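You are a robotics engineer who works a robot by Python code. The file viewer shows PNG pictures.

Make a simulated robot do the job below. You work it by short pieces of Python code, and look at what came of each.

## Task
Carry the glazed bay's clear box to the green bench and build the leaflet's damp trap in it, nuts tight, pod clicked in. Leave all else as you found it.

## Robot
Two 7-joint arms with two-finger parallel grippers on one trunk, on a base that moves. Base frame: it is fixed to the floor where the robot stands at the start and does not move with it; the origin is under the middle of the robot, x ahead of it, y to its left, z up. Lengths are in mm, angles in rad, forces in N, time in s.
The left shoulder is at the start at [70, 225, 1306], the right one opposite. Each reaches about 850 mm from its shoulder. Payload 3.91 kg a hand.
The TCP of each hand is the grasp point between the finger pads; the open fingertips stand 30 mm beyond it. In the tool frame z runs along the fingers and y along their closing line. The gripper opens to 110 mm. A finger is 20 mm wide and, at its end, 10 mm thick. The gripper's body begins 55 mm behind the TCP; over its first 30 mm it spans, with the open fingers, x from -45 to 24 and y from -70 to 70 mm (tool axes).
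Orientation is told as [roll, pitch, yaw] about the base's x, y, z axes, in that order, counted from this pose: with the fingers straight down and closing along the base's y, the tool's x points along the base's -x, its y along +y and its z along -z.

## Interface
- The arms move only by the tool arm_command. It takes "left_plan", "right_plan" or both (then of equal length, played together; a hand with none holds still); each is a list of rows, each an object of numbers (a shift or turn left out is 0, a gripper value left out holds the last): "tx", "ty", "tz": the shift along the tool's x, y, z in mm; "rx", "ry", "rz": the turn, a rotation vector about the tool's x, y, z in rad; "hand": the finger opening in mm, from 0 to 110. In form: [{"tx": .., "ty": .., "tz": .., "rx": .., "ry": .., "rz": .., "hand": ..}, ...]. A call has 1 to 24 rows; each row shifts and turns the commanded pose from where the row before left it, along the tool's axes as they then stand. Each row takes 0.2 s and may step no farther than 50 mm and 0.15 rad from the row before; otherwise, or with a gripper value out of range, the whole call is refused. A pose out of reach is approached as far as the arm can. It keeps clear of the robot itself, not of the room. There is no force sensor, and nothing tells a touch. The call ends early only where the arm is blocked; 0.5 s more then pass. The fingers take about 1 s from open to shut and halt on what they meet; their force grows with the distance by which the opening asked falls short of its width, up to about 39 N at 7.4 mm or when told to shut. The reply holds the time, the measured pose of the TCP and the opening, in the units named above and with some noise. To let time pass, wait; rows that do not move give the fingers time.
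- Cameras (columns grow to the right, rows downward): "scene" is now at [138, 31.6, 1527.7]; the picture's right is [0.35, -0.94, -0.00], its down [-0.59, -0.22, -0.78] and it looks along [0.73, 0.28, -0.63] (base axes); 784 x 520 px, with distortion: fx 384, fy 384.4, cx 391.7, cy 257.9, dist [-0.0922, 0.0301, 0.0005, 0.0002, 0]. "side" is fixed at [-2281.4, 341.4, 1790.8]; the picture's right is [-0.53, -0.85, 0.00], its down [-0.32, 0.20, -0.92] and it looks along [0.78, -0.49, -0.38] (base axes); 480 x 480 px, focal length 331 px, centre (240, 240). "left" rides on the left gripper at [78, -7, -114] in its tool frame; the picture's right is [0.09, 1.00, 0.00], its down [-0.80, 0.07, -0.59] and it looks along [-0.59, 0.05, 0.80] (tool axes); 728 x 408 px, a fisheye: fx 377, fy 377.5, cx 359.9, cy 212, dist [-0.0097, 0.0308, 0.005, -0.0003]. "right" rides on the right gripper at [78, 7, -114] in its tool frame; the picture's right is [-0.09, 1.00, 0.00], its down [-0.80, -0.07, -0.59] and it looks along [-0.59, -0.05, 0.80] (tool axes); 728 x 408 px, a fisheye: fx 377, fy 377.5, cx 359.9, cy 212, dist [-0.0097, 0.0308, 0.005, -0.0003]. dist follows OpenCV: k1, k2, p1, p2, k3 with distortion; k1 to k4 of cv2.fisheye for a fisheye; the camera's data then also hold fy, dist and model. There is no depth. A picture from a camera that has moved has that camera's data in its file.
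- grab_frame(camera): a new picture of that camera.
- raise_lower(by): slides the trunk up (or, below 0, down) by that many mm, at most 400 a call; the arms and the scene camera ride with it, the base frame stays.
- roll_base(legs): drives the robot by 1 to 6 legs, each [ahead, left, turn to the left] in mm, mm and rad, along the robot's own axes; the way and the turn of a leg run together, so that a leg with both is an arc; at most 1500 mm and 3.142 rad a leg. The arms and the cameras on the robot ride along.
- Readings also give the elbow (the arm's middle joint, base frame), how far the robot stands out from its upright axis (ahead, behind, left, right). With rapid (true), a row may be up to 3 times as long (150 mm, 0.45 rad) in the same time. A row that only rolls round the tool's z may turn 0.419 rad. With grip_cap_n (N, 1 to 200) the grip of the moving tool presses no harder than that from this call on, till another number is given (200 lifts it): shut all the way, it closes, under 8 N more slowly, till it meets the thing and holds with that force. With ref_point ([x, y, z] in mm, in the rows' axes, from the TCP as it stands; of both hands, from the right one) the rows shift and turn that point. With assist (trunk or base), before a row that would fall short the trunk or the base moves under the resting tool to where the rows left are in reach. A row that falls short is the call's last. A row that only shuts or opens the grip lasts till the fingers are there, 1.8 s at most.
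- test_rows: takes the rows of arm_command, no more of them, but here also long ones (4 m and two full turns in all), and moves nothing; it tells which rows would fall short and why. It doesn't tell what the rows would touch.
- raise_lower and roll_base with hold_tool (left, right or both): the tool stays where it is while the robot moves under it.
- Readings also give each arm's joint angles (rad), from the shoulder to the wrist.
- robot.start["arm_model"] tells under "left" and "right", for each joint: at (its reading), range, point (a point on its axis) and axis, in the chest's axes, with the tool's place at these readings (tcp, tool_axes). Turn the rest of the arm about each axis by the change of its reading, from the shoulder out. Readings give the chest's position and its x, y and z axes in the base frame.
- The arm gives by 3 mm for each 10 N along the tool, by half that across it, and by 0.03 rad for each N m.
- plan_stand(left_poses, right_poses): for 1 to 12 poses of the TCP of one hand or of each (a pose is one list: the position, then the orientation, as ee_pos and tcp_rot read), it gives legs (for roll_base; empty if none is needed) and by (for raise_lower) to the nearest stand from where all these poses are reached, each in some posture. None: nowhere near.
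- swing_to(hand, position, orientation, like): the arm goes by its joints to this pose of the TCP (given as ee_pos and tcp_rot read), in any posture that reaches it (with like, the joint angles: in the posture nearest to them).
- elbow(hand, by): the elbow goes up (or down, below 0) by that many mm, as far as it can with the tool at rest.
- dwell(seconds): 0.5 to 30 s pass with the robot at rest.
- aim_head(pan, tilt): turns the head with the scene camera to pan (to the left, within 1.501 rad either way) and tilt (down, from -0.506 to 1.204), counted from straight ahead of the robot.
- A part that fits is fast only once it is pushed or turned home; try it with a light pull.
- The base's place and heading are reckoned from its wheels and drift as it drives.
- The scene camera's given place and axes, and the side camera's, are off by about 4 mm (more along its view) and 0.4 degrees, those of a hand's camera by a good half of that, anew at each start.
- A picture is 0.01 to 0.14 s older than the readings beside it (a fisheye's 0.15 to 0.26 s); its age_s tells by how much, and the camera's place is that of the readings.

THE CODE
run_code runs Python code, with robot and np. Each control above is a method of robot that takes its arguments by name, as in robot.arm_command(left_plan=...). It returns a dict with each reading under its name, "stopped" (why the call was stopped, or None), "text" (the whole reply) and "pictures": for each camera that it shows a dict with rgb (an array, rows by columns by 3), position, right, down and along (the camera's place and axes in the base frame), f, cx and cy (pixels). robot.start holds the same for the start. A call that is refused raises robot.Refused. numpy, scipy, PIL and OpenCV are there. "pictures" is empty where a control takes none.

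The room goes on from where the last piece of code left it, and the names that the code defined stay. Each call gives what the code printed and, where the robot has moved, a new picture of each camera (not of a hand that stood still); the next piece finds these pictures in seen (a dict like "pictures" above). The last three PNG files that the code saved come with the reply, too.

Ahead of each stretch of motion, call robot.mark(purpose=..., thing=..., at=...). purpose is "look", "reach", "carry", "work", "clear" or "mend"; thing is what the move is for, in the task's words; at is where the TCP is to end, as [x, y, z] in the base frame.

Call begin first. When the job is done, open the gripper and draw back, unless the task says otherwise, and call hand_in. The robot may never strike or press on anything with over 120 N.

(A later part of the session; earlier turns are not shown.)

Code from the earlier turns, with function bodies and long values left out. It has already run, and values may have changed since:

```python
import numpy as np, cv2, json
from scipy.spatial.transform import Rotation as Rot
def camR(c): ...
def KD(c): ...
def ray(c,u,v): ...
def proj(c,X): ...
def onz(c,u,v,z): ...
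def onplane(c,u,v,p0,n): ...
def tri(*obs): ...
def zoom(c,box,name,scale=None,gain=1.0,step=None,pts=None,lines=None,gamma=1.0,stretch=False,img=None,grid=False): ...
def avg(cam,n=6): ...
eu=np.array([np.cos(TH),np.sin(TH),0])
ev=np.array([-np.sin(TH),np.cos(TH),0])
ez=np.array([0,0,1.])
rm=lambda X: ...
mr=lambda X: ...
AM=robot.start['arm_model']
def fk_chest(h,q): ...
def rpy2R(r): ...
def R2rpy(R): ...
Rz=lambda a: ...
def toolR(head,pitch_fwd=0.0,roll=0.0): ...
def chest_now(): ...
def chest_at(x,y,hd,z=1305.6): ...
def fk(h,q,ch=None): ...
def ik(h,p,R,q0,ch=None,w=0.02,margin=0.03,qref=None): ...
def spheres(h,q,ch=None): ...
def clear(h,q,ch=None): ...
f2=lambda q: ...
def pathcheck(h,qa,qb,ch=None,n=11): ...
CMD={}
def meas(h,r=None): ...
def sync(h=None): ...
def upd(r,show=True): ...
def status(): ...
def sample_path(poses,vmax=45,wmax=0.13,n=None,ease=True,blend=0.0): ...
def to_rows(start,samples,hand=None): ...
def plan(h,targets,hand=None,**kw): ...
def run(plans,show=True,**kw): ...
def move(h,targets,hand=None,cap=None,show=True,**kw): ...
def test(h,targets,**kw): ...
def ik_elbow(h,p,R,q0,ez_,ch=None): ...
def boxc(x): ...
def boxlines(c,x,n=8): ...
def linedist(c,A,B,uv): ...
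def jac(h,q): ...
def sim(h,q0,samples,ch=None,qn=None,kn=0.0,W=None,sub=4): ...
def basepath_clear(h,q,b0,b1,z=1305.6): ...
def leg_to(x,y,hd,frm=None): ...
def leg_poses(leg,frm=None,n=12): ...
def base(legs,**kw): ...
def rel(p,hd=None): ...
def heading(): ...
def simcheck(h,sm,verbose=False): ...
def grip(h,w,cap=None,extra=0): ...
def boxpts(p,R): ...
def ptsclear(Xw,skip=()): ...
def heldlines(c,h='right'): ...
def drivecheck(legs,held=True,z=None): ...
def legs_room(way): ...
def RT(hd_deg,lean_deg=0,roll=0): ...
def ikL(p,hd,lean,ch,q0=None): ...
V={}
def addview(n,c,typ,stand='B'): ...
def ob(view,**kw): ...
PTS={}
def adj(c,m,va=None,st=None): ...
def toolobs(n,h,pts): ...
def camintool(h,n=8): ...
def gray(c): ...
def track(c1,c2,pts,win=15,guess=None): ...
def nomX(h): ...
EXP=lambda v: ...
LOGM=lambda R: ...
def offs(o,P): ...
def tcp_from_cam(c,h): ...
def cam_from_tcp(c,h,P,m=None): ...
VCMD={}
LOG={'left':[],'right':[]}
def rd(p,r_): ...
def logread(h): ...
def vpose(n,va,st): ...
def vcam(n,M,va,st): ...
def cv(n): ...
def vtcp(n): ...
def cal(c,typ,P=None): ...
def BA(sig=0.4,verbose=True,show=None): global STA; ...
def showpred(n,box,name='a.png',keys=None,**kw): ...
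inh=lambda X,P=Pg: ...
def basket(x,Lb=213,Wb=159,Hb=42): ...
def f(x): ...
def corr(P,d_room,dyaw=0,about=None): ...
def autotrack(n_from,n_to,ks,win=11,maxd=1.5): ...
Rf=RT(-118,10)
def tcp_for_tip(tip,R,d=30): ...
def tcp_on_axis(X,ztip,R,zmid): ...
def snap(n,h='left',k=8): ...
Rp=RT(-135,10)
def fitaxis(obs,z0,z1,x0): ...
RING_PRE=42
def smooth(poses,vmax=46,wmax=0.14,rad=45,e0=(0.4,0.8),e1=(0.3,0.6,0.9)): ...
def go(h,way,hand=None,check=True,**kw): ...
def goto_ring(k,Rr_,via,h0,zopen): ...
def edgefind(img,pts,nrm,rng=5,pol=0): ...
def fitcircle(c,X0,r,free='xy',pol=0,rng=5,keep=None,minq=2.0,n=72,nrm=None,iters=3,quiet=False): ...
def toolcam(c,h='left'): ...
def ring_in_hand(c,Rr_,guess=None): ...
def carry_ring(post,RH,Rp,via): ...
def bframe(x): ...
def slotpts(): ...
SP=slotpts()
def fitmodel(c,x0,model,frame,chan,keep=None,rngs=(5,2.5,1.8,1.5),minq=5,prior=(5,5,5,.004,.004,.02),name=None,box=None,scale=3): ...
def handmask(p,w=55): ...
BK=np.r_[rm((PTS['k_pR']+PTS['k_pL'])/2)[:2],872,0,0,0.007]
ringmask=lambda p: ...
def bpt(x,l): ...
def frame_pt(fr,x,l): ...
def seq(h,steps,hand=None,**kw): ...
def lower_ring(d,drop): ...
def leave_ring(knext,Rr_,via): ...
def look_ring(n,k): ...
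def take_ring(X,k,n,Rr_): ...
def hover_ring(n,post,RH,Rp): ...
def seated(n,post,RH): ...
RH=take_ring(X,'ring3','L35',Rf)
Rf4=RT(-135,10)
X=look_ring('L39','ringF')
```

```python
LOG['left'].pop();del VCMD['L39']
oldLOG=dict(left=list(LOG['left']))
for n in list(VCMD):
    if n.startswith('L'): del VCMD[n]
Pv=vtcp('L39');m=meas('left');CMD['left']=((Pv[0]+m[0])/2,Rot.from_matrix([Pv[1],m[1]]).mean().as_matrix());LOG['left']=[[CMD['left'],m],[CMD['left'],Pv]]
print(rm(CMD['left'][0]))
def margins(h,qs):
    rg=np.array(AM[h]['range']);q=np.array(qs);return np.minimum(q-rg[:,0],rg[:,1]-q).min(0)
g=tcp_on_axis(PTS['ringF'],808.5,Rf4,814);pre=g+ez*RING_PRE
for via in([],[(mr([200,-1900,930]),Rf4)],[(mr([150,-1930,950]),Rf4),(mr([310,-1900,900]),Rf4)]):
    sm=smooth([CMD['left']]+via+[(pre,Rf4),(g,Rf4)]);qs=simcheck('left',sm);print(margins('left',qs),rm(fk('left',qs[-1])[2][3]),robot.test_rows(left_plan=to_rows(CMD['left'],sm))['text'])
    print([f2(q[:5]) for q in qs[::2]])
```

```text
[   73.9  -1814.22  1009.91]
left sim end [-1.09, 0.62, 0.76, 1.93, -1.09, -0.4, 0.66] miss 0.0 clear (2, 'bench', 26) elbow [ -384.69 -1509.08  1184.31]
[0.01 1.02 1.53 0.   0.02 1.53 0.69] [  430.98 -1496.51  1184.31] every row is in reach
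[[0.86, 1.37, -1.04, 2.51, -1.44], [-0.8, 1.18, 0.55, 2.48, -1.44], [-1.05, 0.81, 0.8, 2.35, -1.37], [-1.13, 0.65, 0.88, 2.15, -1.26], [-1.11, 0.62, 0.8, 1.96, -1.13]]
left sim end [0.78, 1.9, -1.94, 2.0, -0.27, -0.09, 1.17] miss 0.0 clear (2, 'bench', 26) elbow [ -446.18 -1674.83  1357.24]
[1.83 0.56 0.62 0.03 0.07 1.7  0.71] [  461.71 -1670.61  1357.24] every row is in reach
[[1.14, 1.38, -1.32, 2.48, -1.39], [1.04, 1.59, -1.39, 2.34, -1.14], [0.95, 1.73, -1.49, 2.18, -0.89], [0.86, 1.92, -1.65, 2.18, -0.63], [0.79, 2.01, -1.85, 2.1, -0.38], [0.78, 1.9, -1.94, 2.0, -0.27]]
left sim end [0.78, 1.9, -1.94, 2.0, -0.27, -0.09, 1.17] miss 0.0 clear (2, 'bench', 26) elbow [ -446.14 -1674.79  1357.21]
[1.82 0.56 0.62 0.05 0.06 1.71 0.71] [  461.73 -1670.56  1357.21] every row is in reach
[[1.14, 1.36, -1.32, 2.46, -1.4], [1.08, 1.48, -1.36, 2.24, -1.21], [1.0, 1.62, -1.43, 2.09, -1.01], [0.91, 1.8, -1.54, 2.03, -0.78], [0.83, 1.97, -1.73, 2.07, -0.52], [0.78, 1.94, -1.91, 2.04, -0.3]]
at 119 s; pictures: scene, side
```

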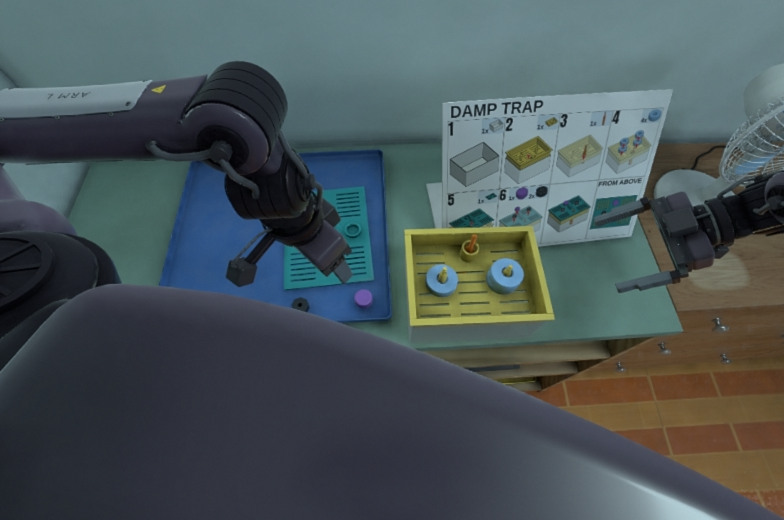

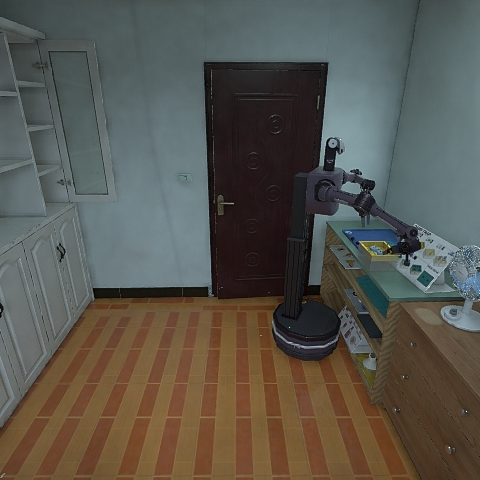

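```python
def go(h,way,hand=None,check=True,**kw):
    P0=CMD[h];sm=smooth([P0]+way,**kw)
    hv=hand(sm) if callable(hand) else hand
    rows=to_rows(P0,sm,hv)
    if check:
        qs=simcheck(h,sm);print('margins',margins(h,qs))
        if len(rows)<=24:
            t=robot.test_rows(**{h+'_plan':rows})['text']
            if 'every row' not in t: raise RuntimeError(t)
    r=run({h:(rows,sm)})
    if np.linalg.norm(meas(h)[0]-CMD[h][0])>12: raise RuntimeError('fell short: '+r['text'][-400:])
    logread(h);return r
robot.mark(purpose='reach',thing='blue ring',at=g.tolist())
go('left',[(mr([190,-1905,935]),Rf4),(pre+ez*8,Rf4)])
X=look_ring('L40','ringF')
```

```text
left sim end [0.8, 2.06, -1.83, 2.12, -0.4, -0.06, 1.16] miss 0.0 clear (52, 'bench', 26) elbow [ -428.05 -1642.76  1390.2 ]
margins [1.83 0.5  0.73 0.04 0.07 1.7  0.71]
left err [-4.06 -2.68  0.56] [-0.001, -0.002, 0.001]
["left joints allow a turn about the tool's z of: [4.363, -1.92]"]
t 121.7 stopped None base [-722.7, -1242.6, -2.558] chest [-723.8, -1243.9, 1304.1] head [0.421, 1.08]
  left [-607.2, -1736.5, 888.6] [0.001, -0.173, -2.885] w 69.7 q [0.76, 2.07, -1.8, 2.13, -0.39, -0.06, 1.17] elbow [-430.4, -1643.9, 1392.9]
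  right [-1261.4, -1373.4, 984.0] [-0.002, -0.957, -0.528] w 110.2 q [1.64, 0.63, -2.28, 1.12, -0.65, 1.26, 0.37] elbow [-1205.7, -1094.2, 1307.9]
circle [  360.   -1801.93   822.05] r 27.1 n 72 med res 0.26 px [361.57  95.09]
circle [  360.   -1801.93   822.05] r 27.1 n 70 med res 0.25 px [361.58  95.1 ]
b.png box (200, 0, 520, 260) scale 3
at 122 s; pictures: scene, left, side, b.png
```

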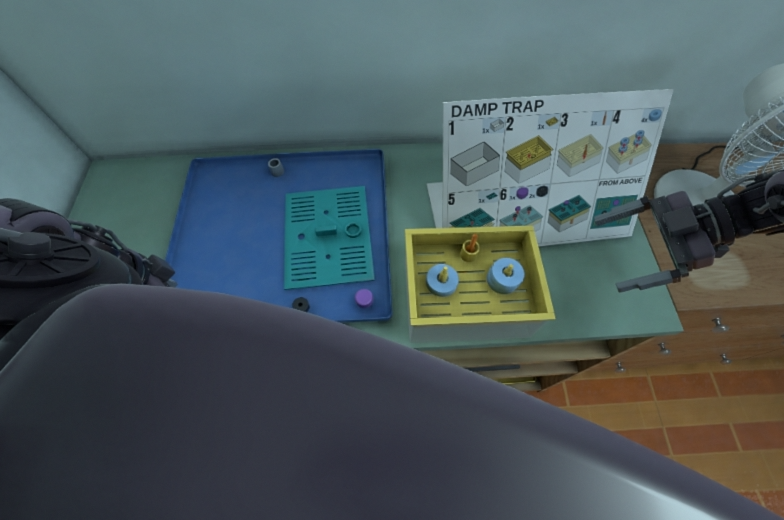

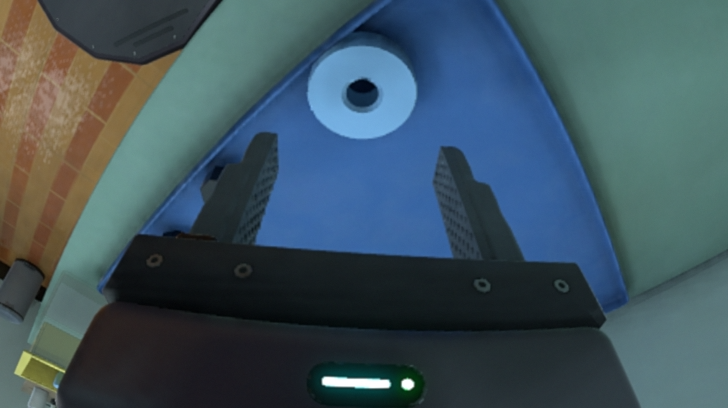

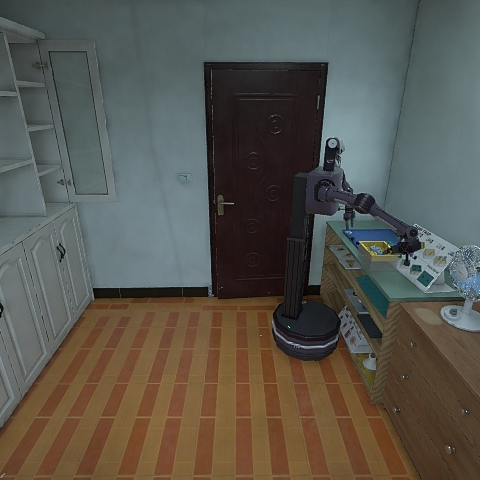

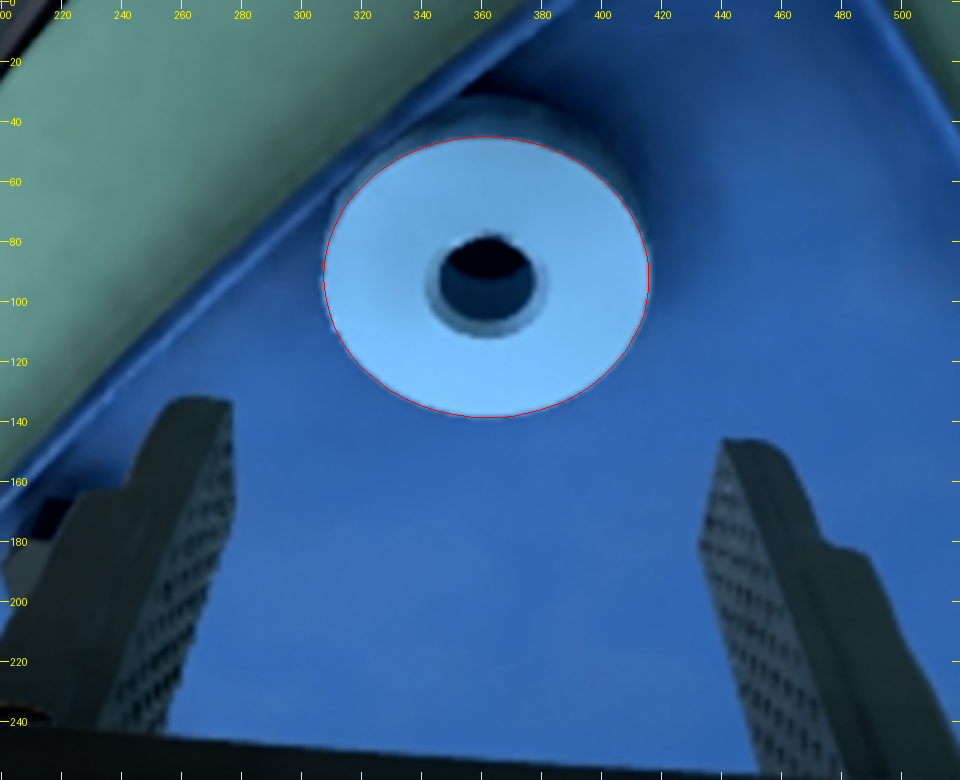

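```python
c=cv('L40');print('rim',[rm(onz(c,*p,812)) for p in[(260,112),(350,27)]])
def rebase(h):
    es=np.array([np.r_[m[0]-Q[0],LOGM(m[1]@Q[1].T)] for Q,m in LOG[h]]);o=es.mean(0);print('rebase',o[:3],o[3:]*1000,len(es))
    sh=lambda P:(P[0]+o[:3],EXP(o[3:])@P[1]);CMD[h]=sh(CMD[h])
    for l in LOG[h]: l[0]=sh(l[0])
    for n in VCMD:
        if V[n][1]==h: VCMD[n]=sh(VCMD[n])
LOG['left'].append([CMD['left'],vtcp('L40')]);rebase('left')
Rg4=RT(-100,10);e=vtcp('L40')[0]-CMD['left'][0];g=tcp_on_axis(X,808.5,Rg4,814)-e*[0.6,0.6,0];print(e)
go('left',[(g+ez*28,RT(-106,10)),(g,Rg4)],hand=65,vmax=22,rad=12,e0=(0.6,),e1=(0.4,))
grip('left',0,cap=20);RH=ring_in_hand(avg('left',5),Rg4)
```

```text
rim [array([  306.82, -1776.99,   812.  ]), array([  376.71, -1773.2 ,   812.  ])]
rebase [-1.69 -1.63  0.41] [-0.47 -0.16  0.08] 4
[-1.01 -2.22  0.68]
left sim end [0.84, 1.92, -2.01, 2.06, -0.26, -0.25, 1.75] miss 0.0 clear (2, 'bench', 26) elbow [ -438.15 -1669.57  1354.19]
margins [1.92 0.51 0.56 0.38 1.08 1.75 1.25]
left err [-0.12 -0.55  0.76] [0.001, 0.002, -0.005]
["left joints allow a turn about the tool's z of: [4.887, -1.745]"]
t 123.3 stopped None base [-722.7, -1242.6, -2.558] chest [-723.9, -1243.3, 1307.0] head [0.421, 1.08]
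  left [-597.1, -1732.7, 838.8] [-0.002, -0.175, -2.28] w 64.3 q [0.86, 1.92, -2.04, 2.05, -0.24, -0.25, 1.74] elbow [-436.0, -1667.9, 1357.4]
  right [-1261.3, -1373.3, 984.0] [-0.004, -0.957, -0.528] w 110.2 q [1.63, 0.62, -2.28, 1.12, -0.65, 1.26, 0.37] elbow [-1203.4, -1092.7, 1311.7]
left width 54.6 stopped None [-597.4, -1732.5, 839.2] [0.0, -0.175, -2.278]
ring in hand [-4.22  0.03 17.76] hole [-4.12  0.01 17.76] 8.180513248274828
a.png box (260, 80, 460, 260) scale 5
at 124 s; pictures: scene, left, side, a.png
```

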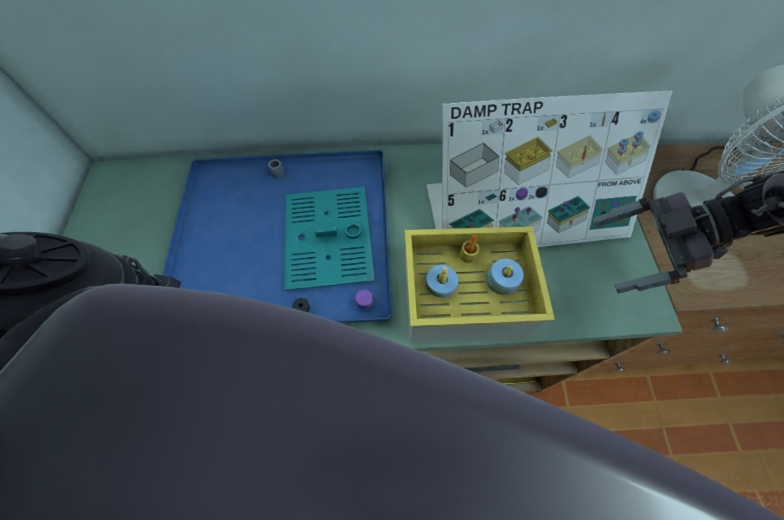

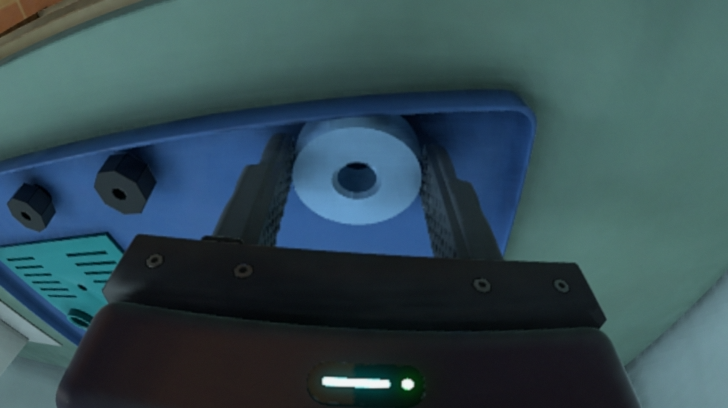

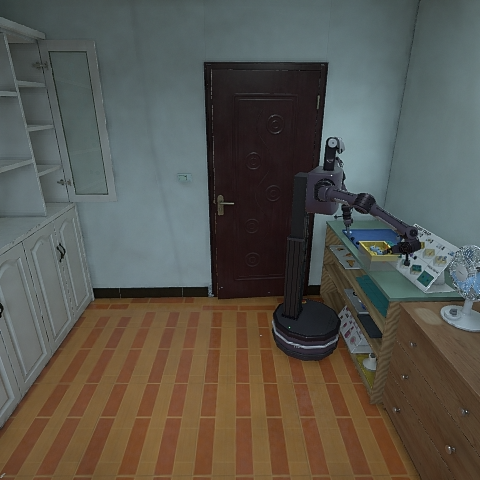

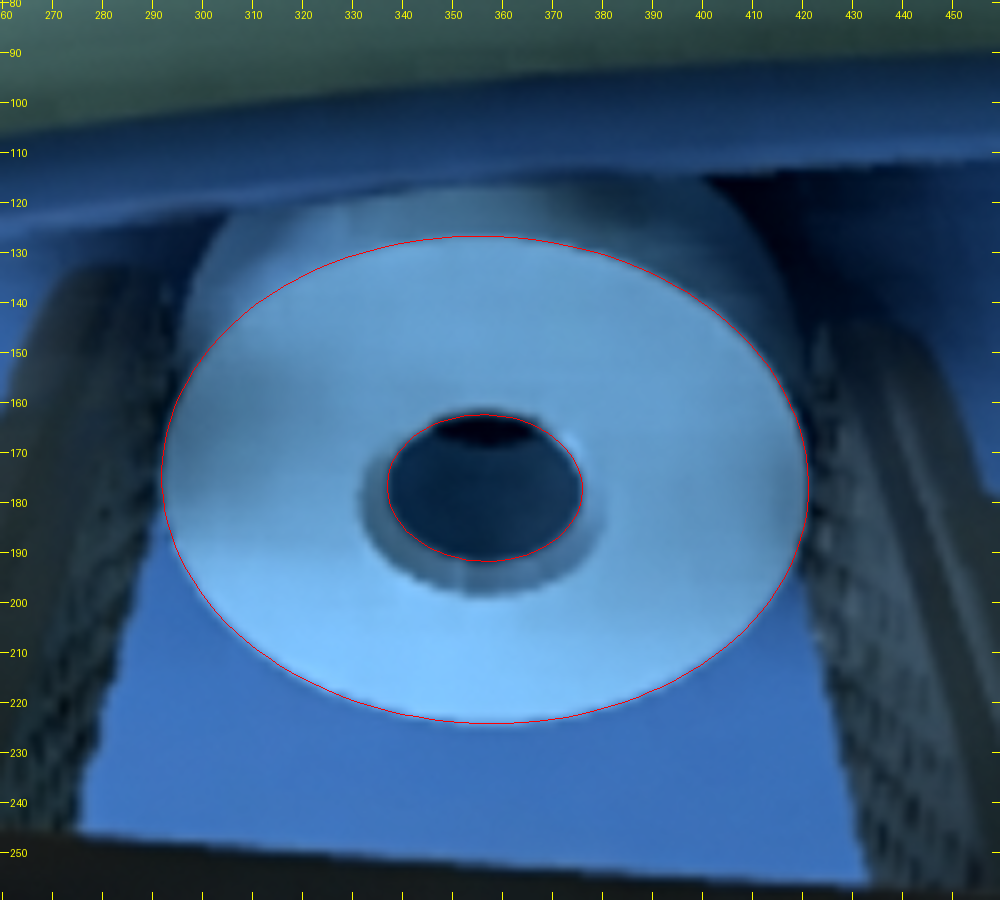

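```python
top=np.r_[(PTS['k_pL']+eu*1.3)[:2],931+9+17.5];tp=top-Rp@RH;P0=CMD['left']
robot.mark(purpose='carry',thing='blue ring',at=(tp-ez*50).tolist())
go('left',[(P0[0]+ez*55-ev*8,P0[1]),(mr([200,-1930,945]),RT(-115,10)),(mr([0,-1880,1000]),RT(-130,10)),(tp+ez*28,Rp),(tp,Rp)])
d,hgt=hover_ring('L41','k_pL',RH,Rp)
```

```text
left sim end [1.4, 0.56, -1.64, 2.01, -1.41, -0.35, 2.68] miss 0.0 clear (19, 'bench', 26) elbow [ -794.92 -1727.5   1261.82]
margins [1.52 0.52 0.58 0.32 0.01 1.65 0.3 ]
left err [-0.52 -2.25 -0.86] [0.001, 0.002, -0.005]
["left joints allow a turn about the tool's z of: [5.934, -0.349]"]
t 128.1 stopped None base [-722.7, -1242.6, -2.558] chest [-727.8, -1243.3, 1300.5] head [0.421, 1.08]
  left [-1014.1, -1516.2, 973.4] [-0.001, -0.176, -2.891] w 54.6 q [1.66, 0.52, -1.9, 2.08, -1.22, -0.24, 2.77] elbow [-805.9, -1724.4, 1321.1]
  right [-1262.2, -1374.0, 983.9] [-0.004, -0.957, -0.526] w 110.2 q [1.65, 0.64, -2.27, 1.14, -0.67, 1.25, 0.36] elbow [-1204.2, -1090.3, 1307.7]
ring in hand [-4.17  0.04 17.65] hole [-4.08  0.01 17.65] 8.111859874433701
a.png box (260, 80, 460, 260) scale 5
model [ -169.42 -1824.7    871.02] [5.   2.11 1.96] n 158 med res px 0.16 sd [0.1  0.05 0.16]
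b.png box (0, 0, 728, 270) scale 2
ring top [ -114.26 -1824.45   958.86] post [ -114.44 -1824.69   900.78] d [ -0.18  -0.24 -58.08] floor 871.0150055062458
at 128 s; pictures: scene, left, side, a.png, b.png
```

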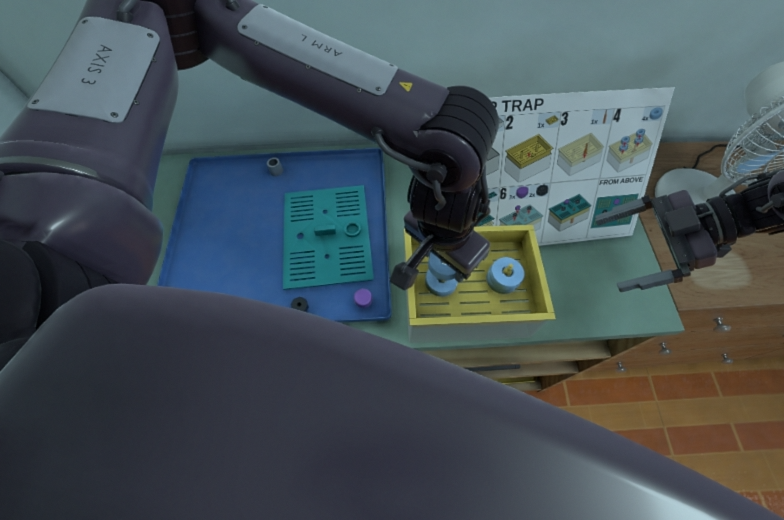

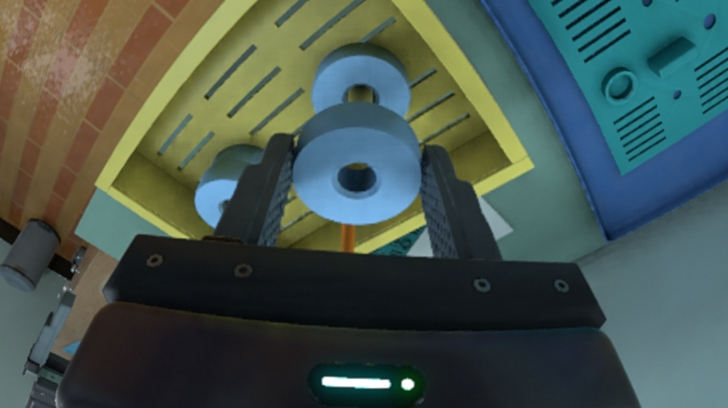

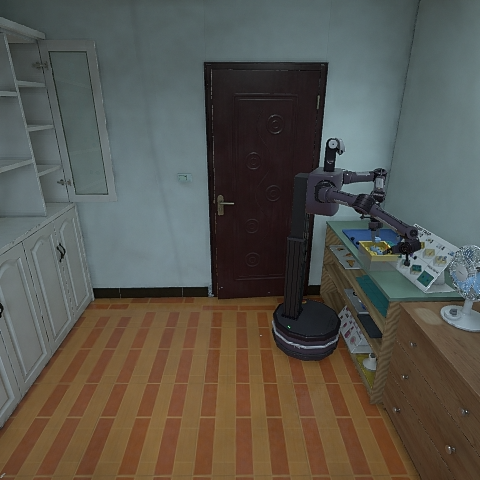

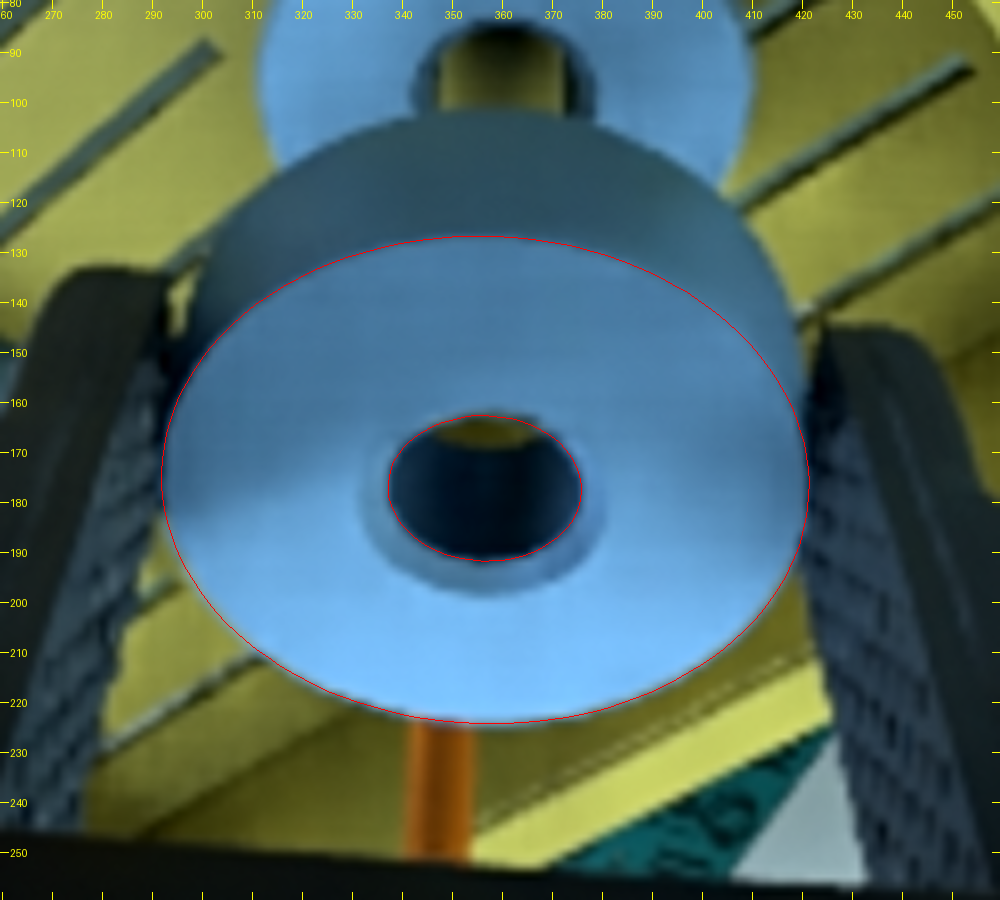

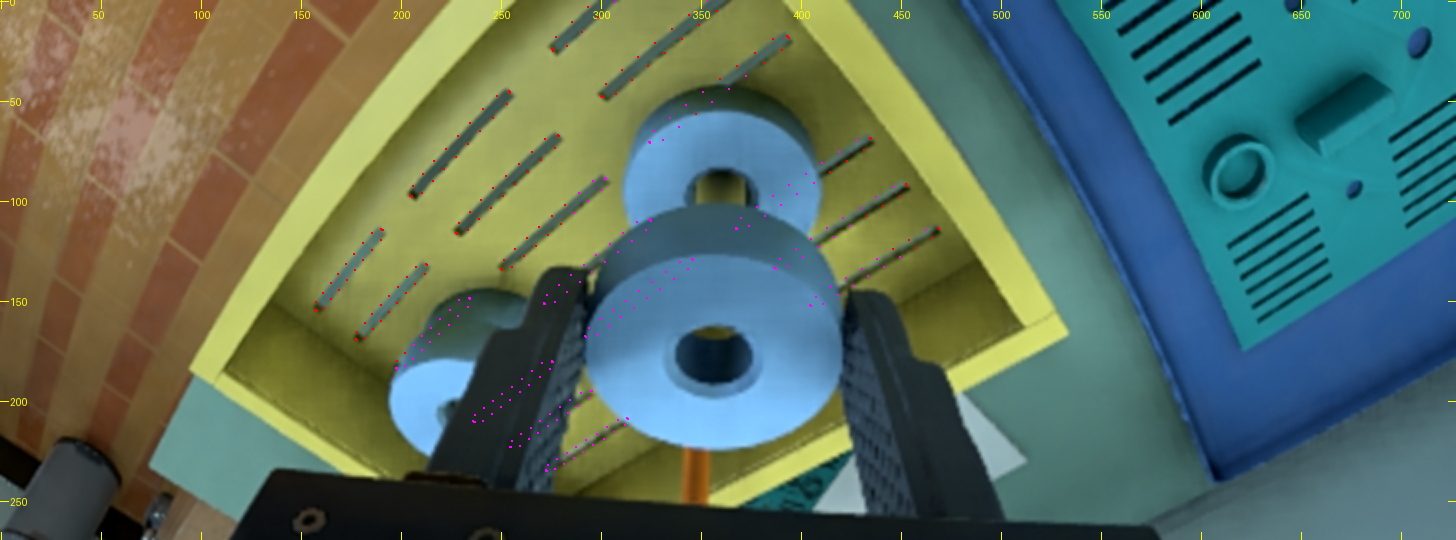

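```python
lower_ring((-0.2,-0.2),50.5)
print(seated('L42','k_pL',RH))
status()
```

```text
left err [-0.34 -0.88  2.54] [0.0, 0.004, -0.005]
["left joints allow a turn about the tool's z of: [5.934, -0.349]"]
t 129.4 stopped None base [-722.7, -1242.6, -2.558] chest [-727.5, -1243.0, 1300.5] head [0.421, 1.08]
  left [-1014.2, -1514.9, 926.3] [-0.001, -0.178, -2.891] w 54.6 q [1.56, 0.5, -1.96, 2.0, -1.13, -0.34, 2.69] elbow [-811.5, -1721.9, 1286.5]
  right [-1262.4, -1373.5, 983.9] [-0.004, -0.96, -0.524] w 110.2 q [1.65, 0.64, -2.27, 1.14, -0.67, 1.25, 0.36] elbow [-1204.2, -1090.3, 1307.7]
ring in hand [-4.18  0.06 17.66] hole [-4.   -0.02 17.66] 8.19709777684848
a.png box (260, 80, 460, 260) scale 5
model [ -169.34 -1823.7    866.36] [ 2.83 -0.77  0.31] n 156 med res px 0.18 sd [0.1  0.04 0.16]
ring top rel post base [-0.08 -1.25 43.08]
None
t 129.4 stopped None base [-722.7, -1242.6, -2.558] chest [-727.5, -1243.0, 1300.5] head [0.421, 1.08]
  left [-1014.2, -1514.9, 926.3] [-0.001, -0.178, -2.891] w 54.6 q [1.56, 0.5, -1.96, 2.0, -1.13, -0.34, 2.69] elbow [-811.5, -1721.9, 1286.5]
  right [-1262.4, -1373.5, 983.9] [-0.004, -0.96, -0.524] w 110.2 q [1.65, 0.64, -2.27, 1.14, -0.67, 1.25, 0.36] elbow [-1204.2, -1090.3, 1307.7]
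at 129 s; pictures: scene, left, side, a.png
```

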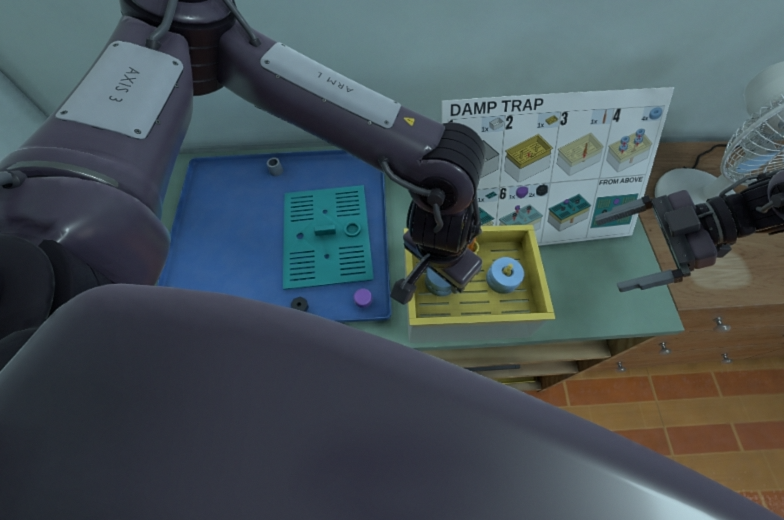

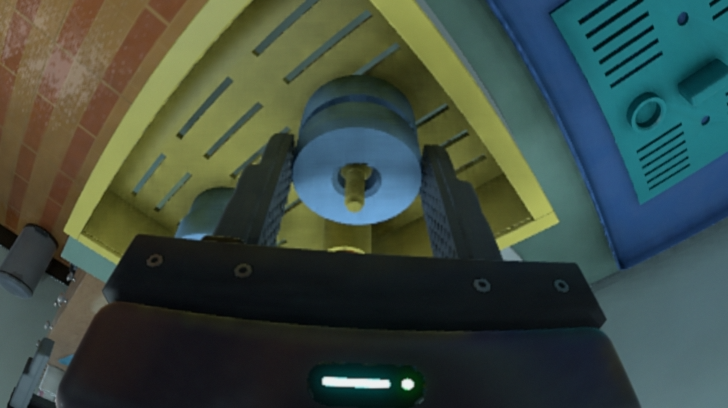

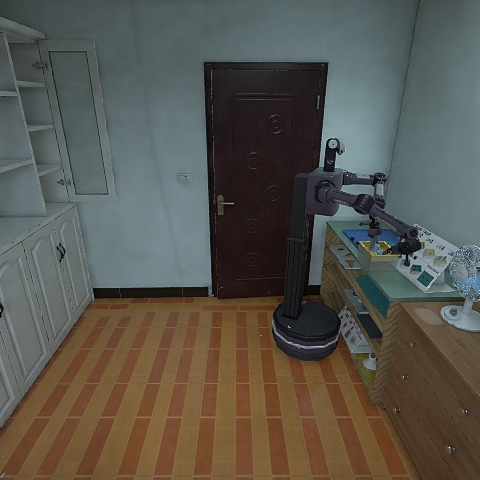

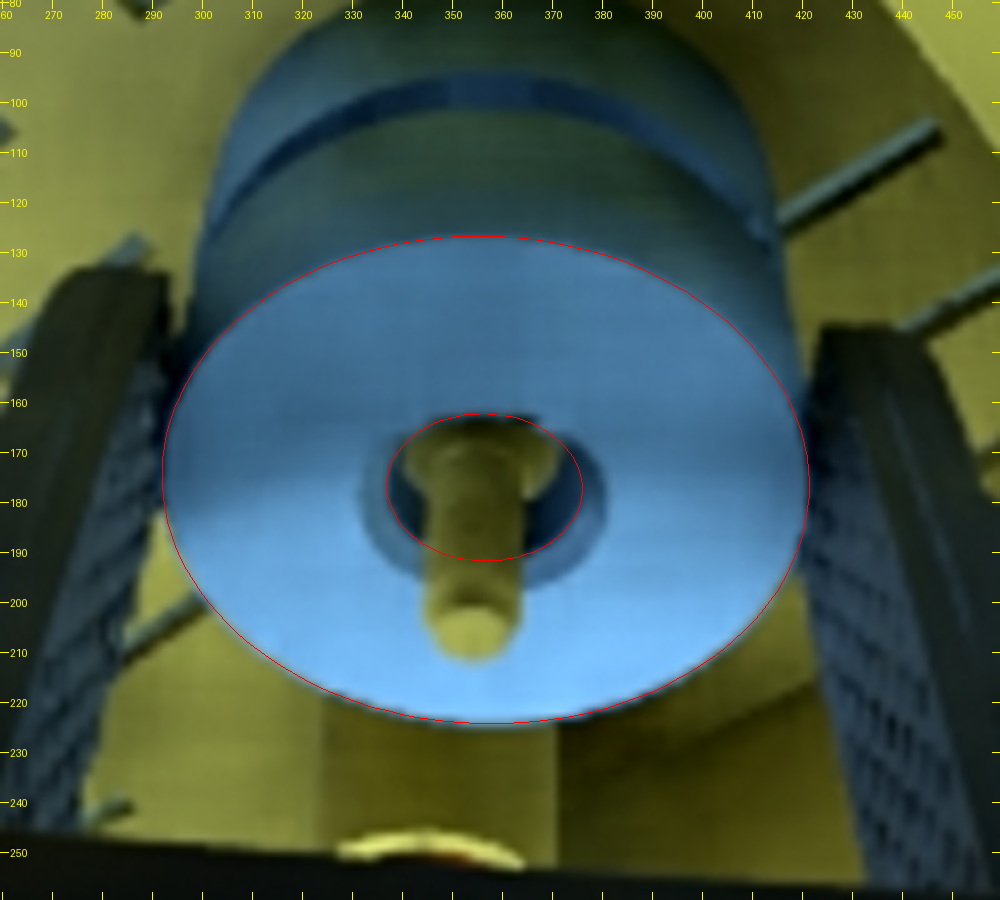

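```python
lower_ring((0.0,0.6),4.0)
print(seated('L43','k_pL',RH))
```

```text
left err [-0.75 -2.7   6.14] [-0.004, 0.01, -0.008]
["left joints allow a turn about the tool's z of: [5.934, -0.349]"]
t 130.1 stopped None base [-722.6, -1242.6, -2.558] chest [-725.2, -1242.5, 1301.4] head [0.421, 1.08]
  left [-1014.3, -1516.2, 925.9] [0.001, -0.185, -2.894] w 54.6 q [1.55, 0.5, -1.96, 2.0, -1.13, -0.35, 2.68] elbow [-812.9, -1724.2, 1288.8]
  right [-1261.8, -1372.8, 982.9] [-0.004, -0.96, -0.524] w 110.2 q [1.64, 0.63, -2.27, 1.13, -0.67, 1.26, 0.36] elbow [-1204.0, -1091.8, 1306.1]
ring in hand [-5.15  0.11 18.47] hole [-5.14 -0.07 18.47] 8.232256089984828
a.png box (260, 80, 460, 260) scale 5
model [ -168.44 -1824.83   870.31] [ 2.95 -1.05  1.31] n 152 med res px 0.17 sd [0.1  0.04 0.14]
ring top rel post base [-0.79 -1.85 38.11]
None
at 130 s; pictures: scene, side, a.png
```

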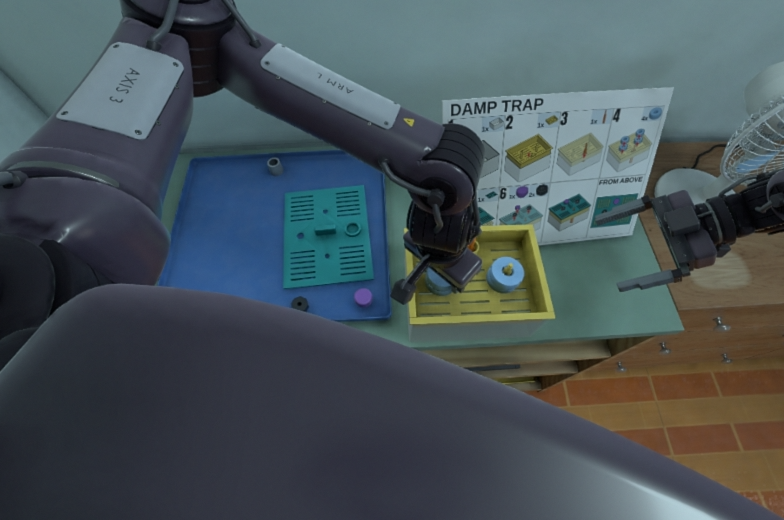

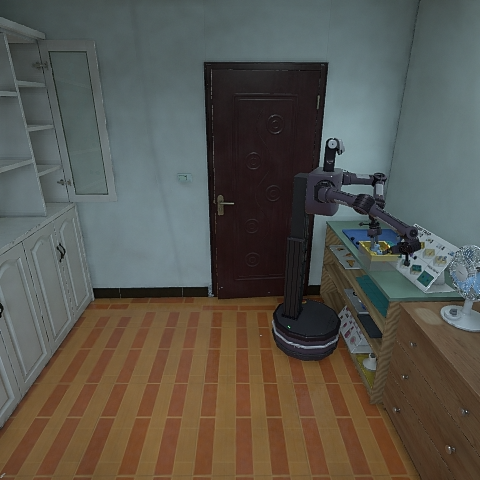

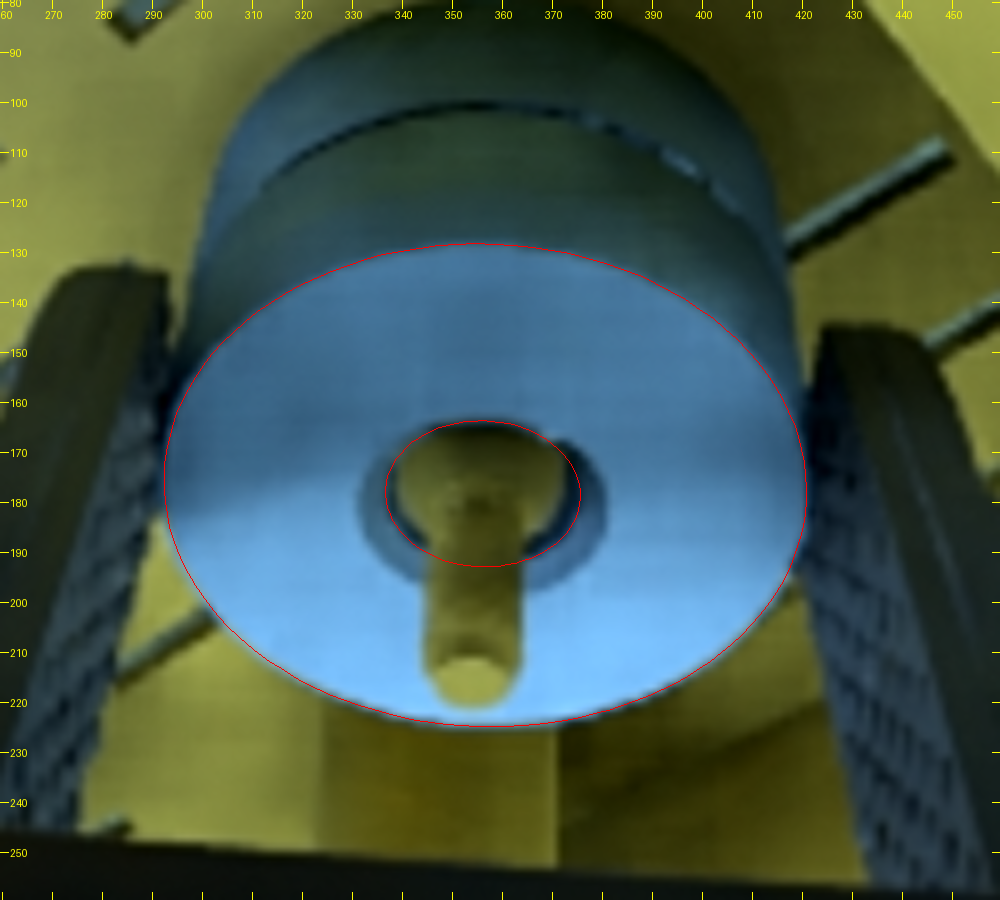

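```python
p,R=CMD['left']
print(rm(p))
up=mr(np.array([rm(p)[0],rm(p)[1],1000.]))
robot.mark(purpose="clear",thing="blue ring",at=up.tolist())
grip('left',66)
for k in ['lidH1','lidH2','lidHf','lidFR','lidFL','lidBR','lidBL']: print(k, rm(PTS[k]) if abs(PTS[k][0])>500 else PTS[k])
```

```text
[ -109.38 -1818.24   919.76]
left width 65.7 stopped None [-1013.9, -1517.5, 920.1] [0.002, -0.174, -2.885]
lidH1 [  100.32 -1917.93   808.39]
lidH2 [  109.74 -2027.7    807.34]
lidHf [  158.84 -1968.51   807.59]
lidFR [    7.51 -1864.54   808.38]
lidFL [  183.73 -1849.14   808.4 ]
lidBR [   26.53 -2096.27   807.24]
lidBL [  203.97 -2081.85   807.24]
<lambda> (p)
at 132 s; pictures: scene, left, side
```

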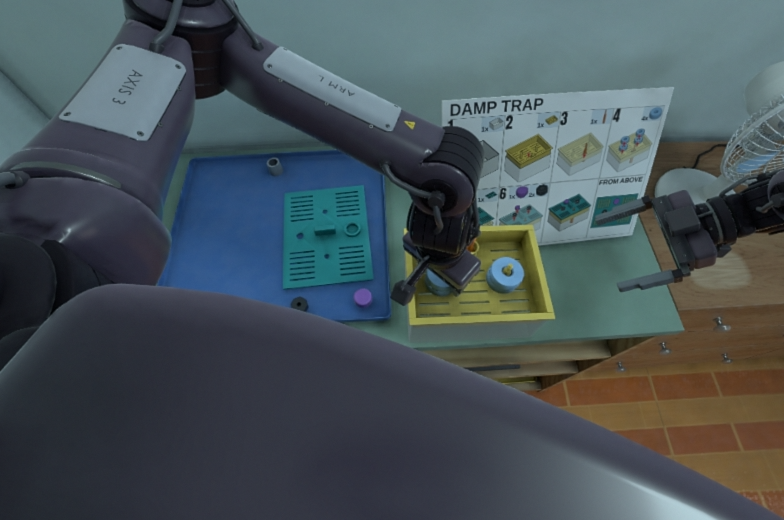

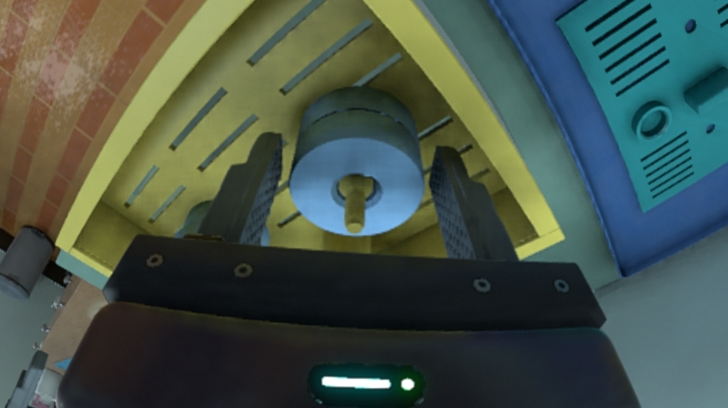

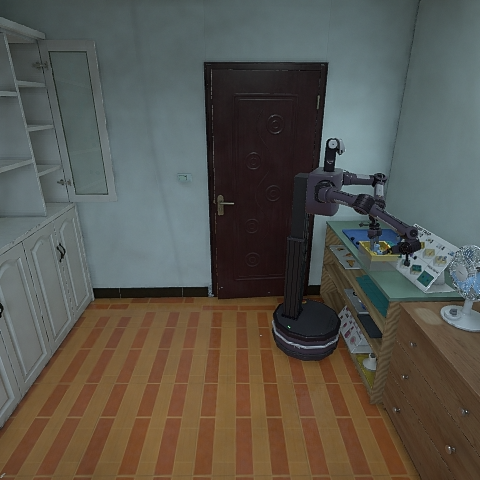

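```python
print(BK, type(SP), len(SP), SP[0] if not isinstance(SP,tuple) else [np.shape(s) for s in SP])
print(list(V.keys()))
print(list(PTS.keys()))
```

```text
[ -170.36 -1824.11   872.       0.       0.       0.01] <class 'tuple'> 3 [(374, 3), (374, 3), (374, 3)]
['S7', 'L7', 'R7', 'S10', 'L9', 'S9', 'R9', 'R13', 'S13', 'L14', 'S14', 'L15', 'R18', 'S18', 'L18', 'L22', 'S22', 'R22', 'L23', 'L24', 'L26', 'R26', 'S26', 'L28', 'L30', 'L31', 'L32', 'L33', 'L34', 'L35', 'L36', 'L37', 'L38', 'L39', 'L40', 'L41', 'L42', 'L43']
['lidFR', 'lidFL', 'lidBR', 'lidBL', 'lidH2', 'lidHf', 'pod', 'nut1', 'ringF', 'ring1', 'ring2', 'floattop', 'basFR', 'basBR', 'basBL', 'basFL', 'postB', 'ring3', 'standc', 'leafBL', 'sock', 'bxFR', 'bxBR', 'bxFL', 'bxBL', 'postF', 'nut2', 'tube', 'basBRi', 'basBLi', 'sf0', 'sf1', 'sf2', 'sf4', 'sf5', 'sf6', 'sb0', 'sb1', 'sb2', 'sb4', 'sb6', 'sm0', 'sm1', 'sm2', 'sm3', 'sm4', 'lidH1', 'ff5', 'ff6', 'fb5', 'fb6', 'mf4', 'mf3', 'fb0', 'k_pR', 'k_pL', 'k_tube', 'k_oBR', 'k_oFR', 'k_iBR', 'k_iFR', 'k_sf0', 'k_sf1', 'k_sf2', 'k_sf4', 'k_sf5', 'k_sf6', 'k_sb1', 'k_sb4', 'k_sm0', 'k_sm1', 'k_sm2', 'k_sm4', 'k_mf4', 'k_mf3', 'k_mf2', 'k_fb0', 'k_fb1', 'k_ff2', 'k_ff5', 'k_ff4', 'k_fb5', 'k_oBL', 'k_oFL']
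at 132 s; pictures: none, as the robot has not moved
```

```python
p,R=CMD['left'];X=rm(p)
up=mr([X[0],X[1],1010.])
robot.mark(purpose="clear",thing="blue ring",at=up.tolist())
go('left',[(up,R)])
c=snap('L44',k=8);cr=snap('R44','right',k=8);cs=snap('S44','scene',k=8)
x=fitmodel(cv('L44'),BK,SP,bframe,lambda a:a[...,0],keep=lambda p:handmask(p,66),name='a.png',scale=2)
zoom(cr,(150,60,600,300),'b.png',stretch=True,grid=True)
zoom(cs,(390,200,570,340),'c.png',stretch=True,grid=True)
```

```text
left sim end [1.71, 0.54, -1.82, 2.11, -1.29, -0.15, 2.79] miss 0.0 clear (96, 'bench', 26) elbow [ -803.96 -1726.28  1333.08]
margins [1.26 0.91 0.62 0.41 0.17 1.69 0.21]
left err [-0.15 -2.4  -0.1 ] [-0.002, -0.001, 0.004]
["left joints allow a turn about the tool's z of: [6.109, -0.175]"]
t 133.2 stopped None base [-722.7, -1242.6, -2.558] chest [-726.8, -1243.2, 1299.7] head [0.421, 1.08]
  left [-1013.7, -1515.9, 1009.9] [0.002, -0.174, -2.883] w 65.7 q [1.73, 0.54, -1.83, 2.12, -1.29, -0.15, 2.81] elbow [-802.4, -1725.9, 1336.8]
  right [-1262.5, -1372.1, 984.8] [-0.004, -0.96, -0.524] w 110.2 q [1.65, 0.64, -2.27, 1.14, -0.67, 1.25, 0.36] elbow [-1205.8, -1088.4, 1308.6]
model [ -169.85 -1824.53   873.31] [ 1.88 -0.73  1.86] n 194 med res px 0.17 sd [0.12 0.06 0.17]
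a.png box (0, 0, 728, 270) scale 2
b.png box (150, 60, 600, 300) scale 3
c.png box (390, 200, 570, 340) scale 7
at 133 s; pictures: scene, left, side, a.png, b.png, c.png
```

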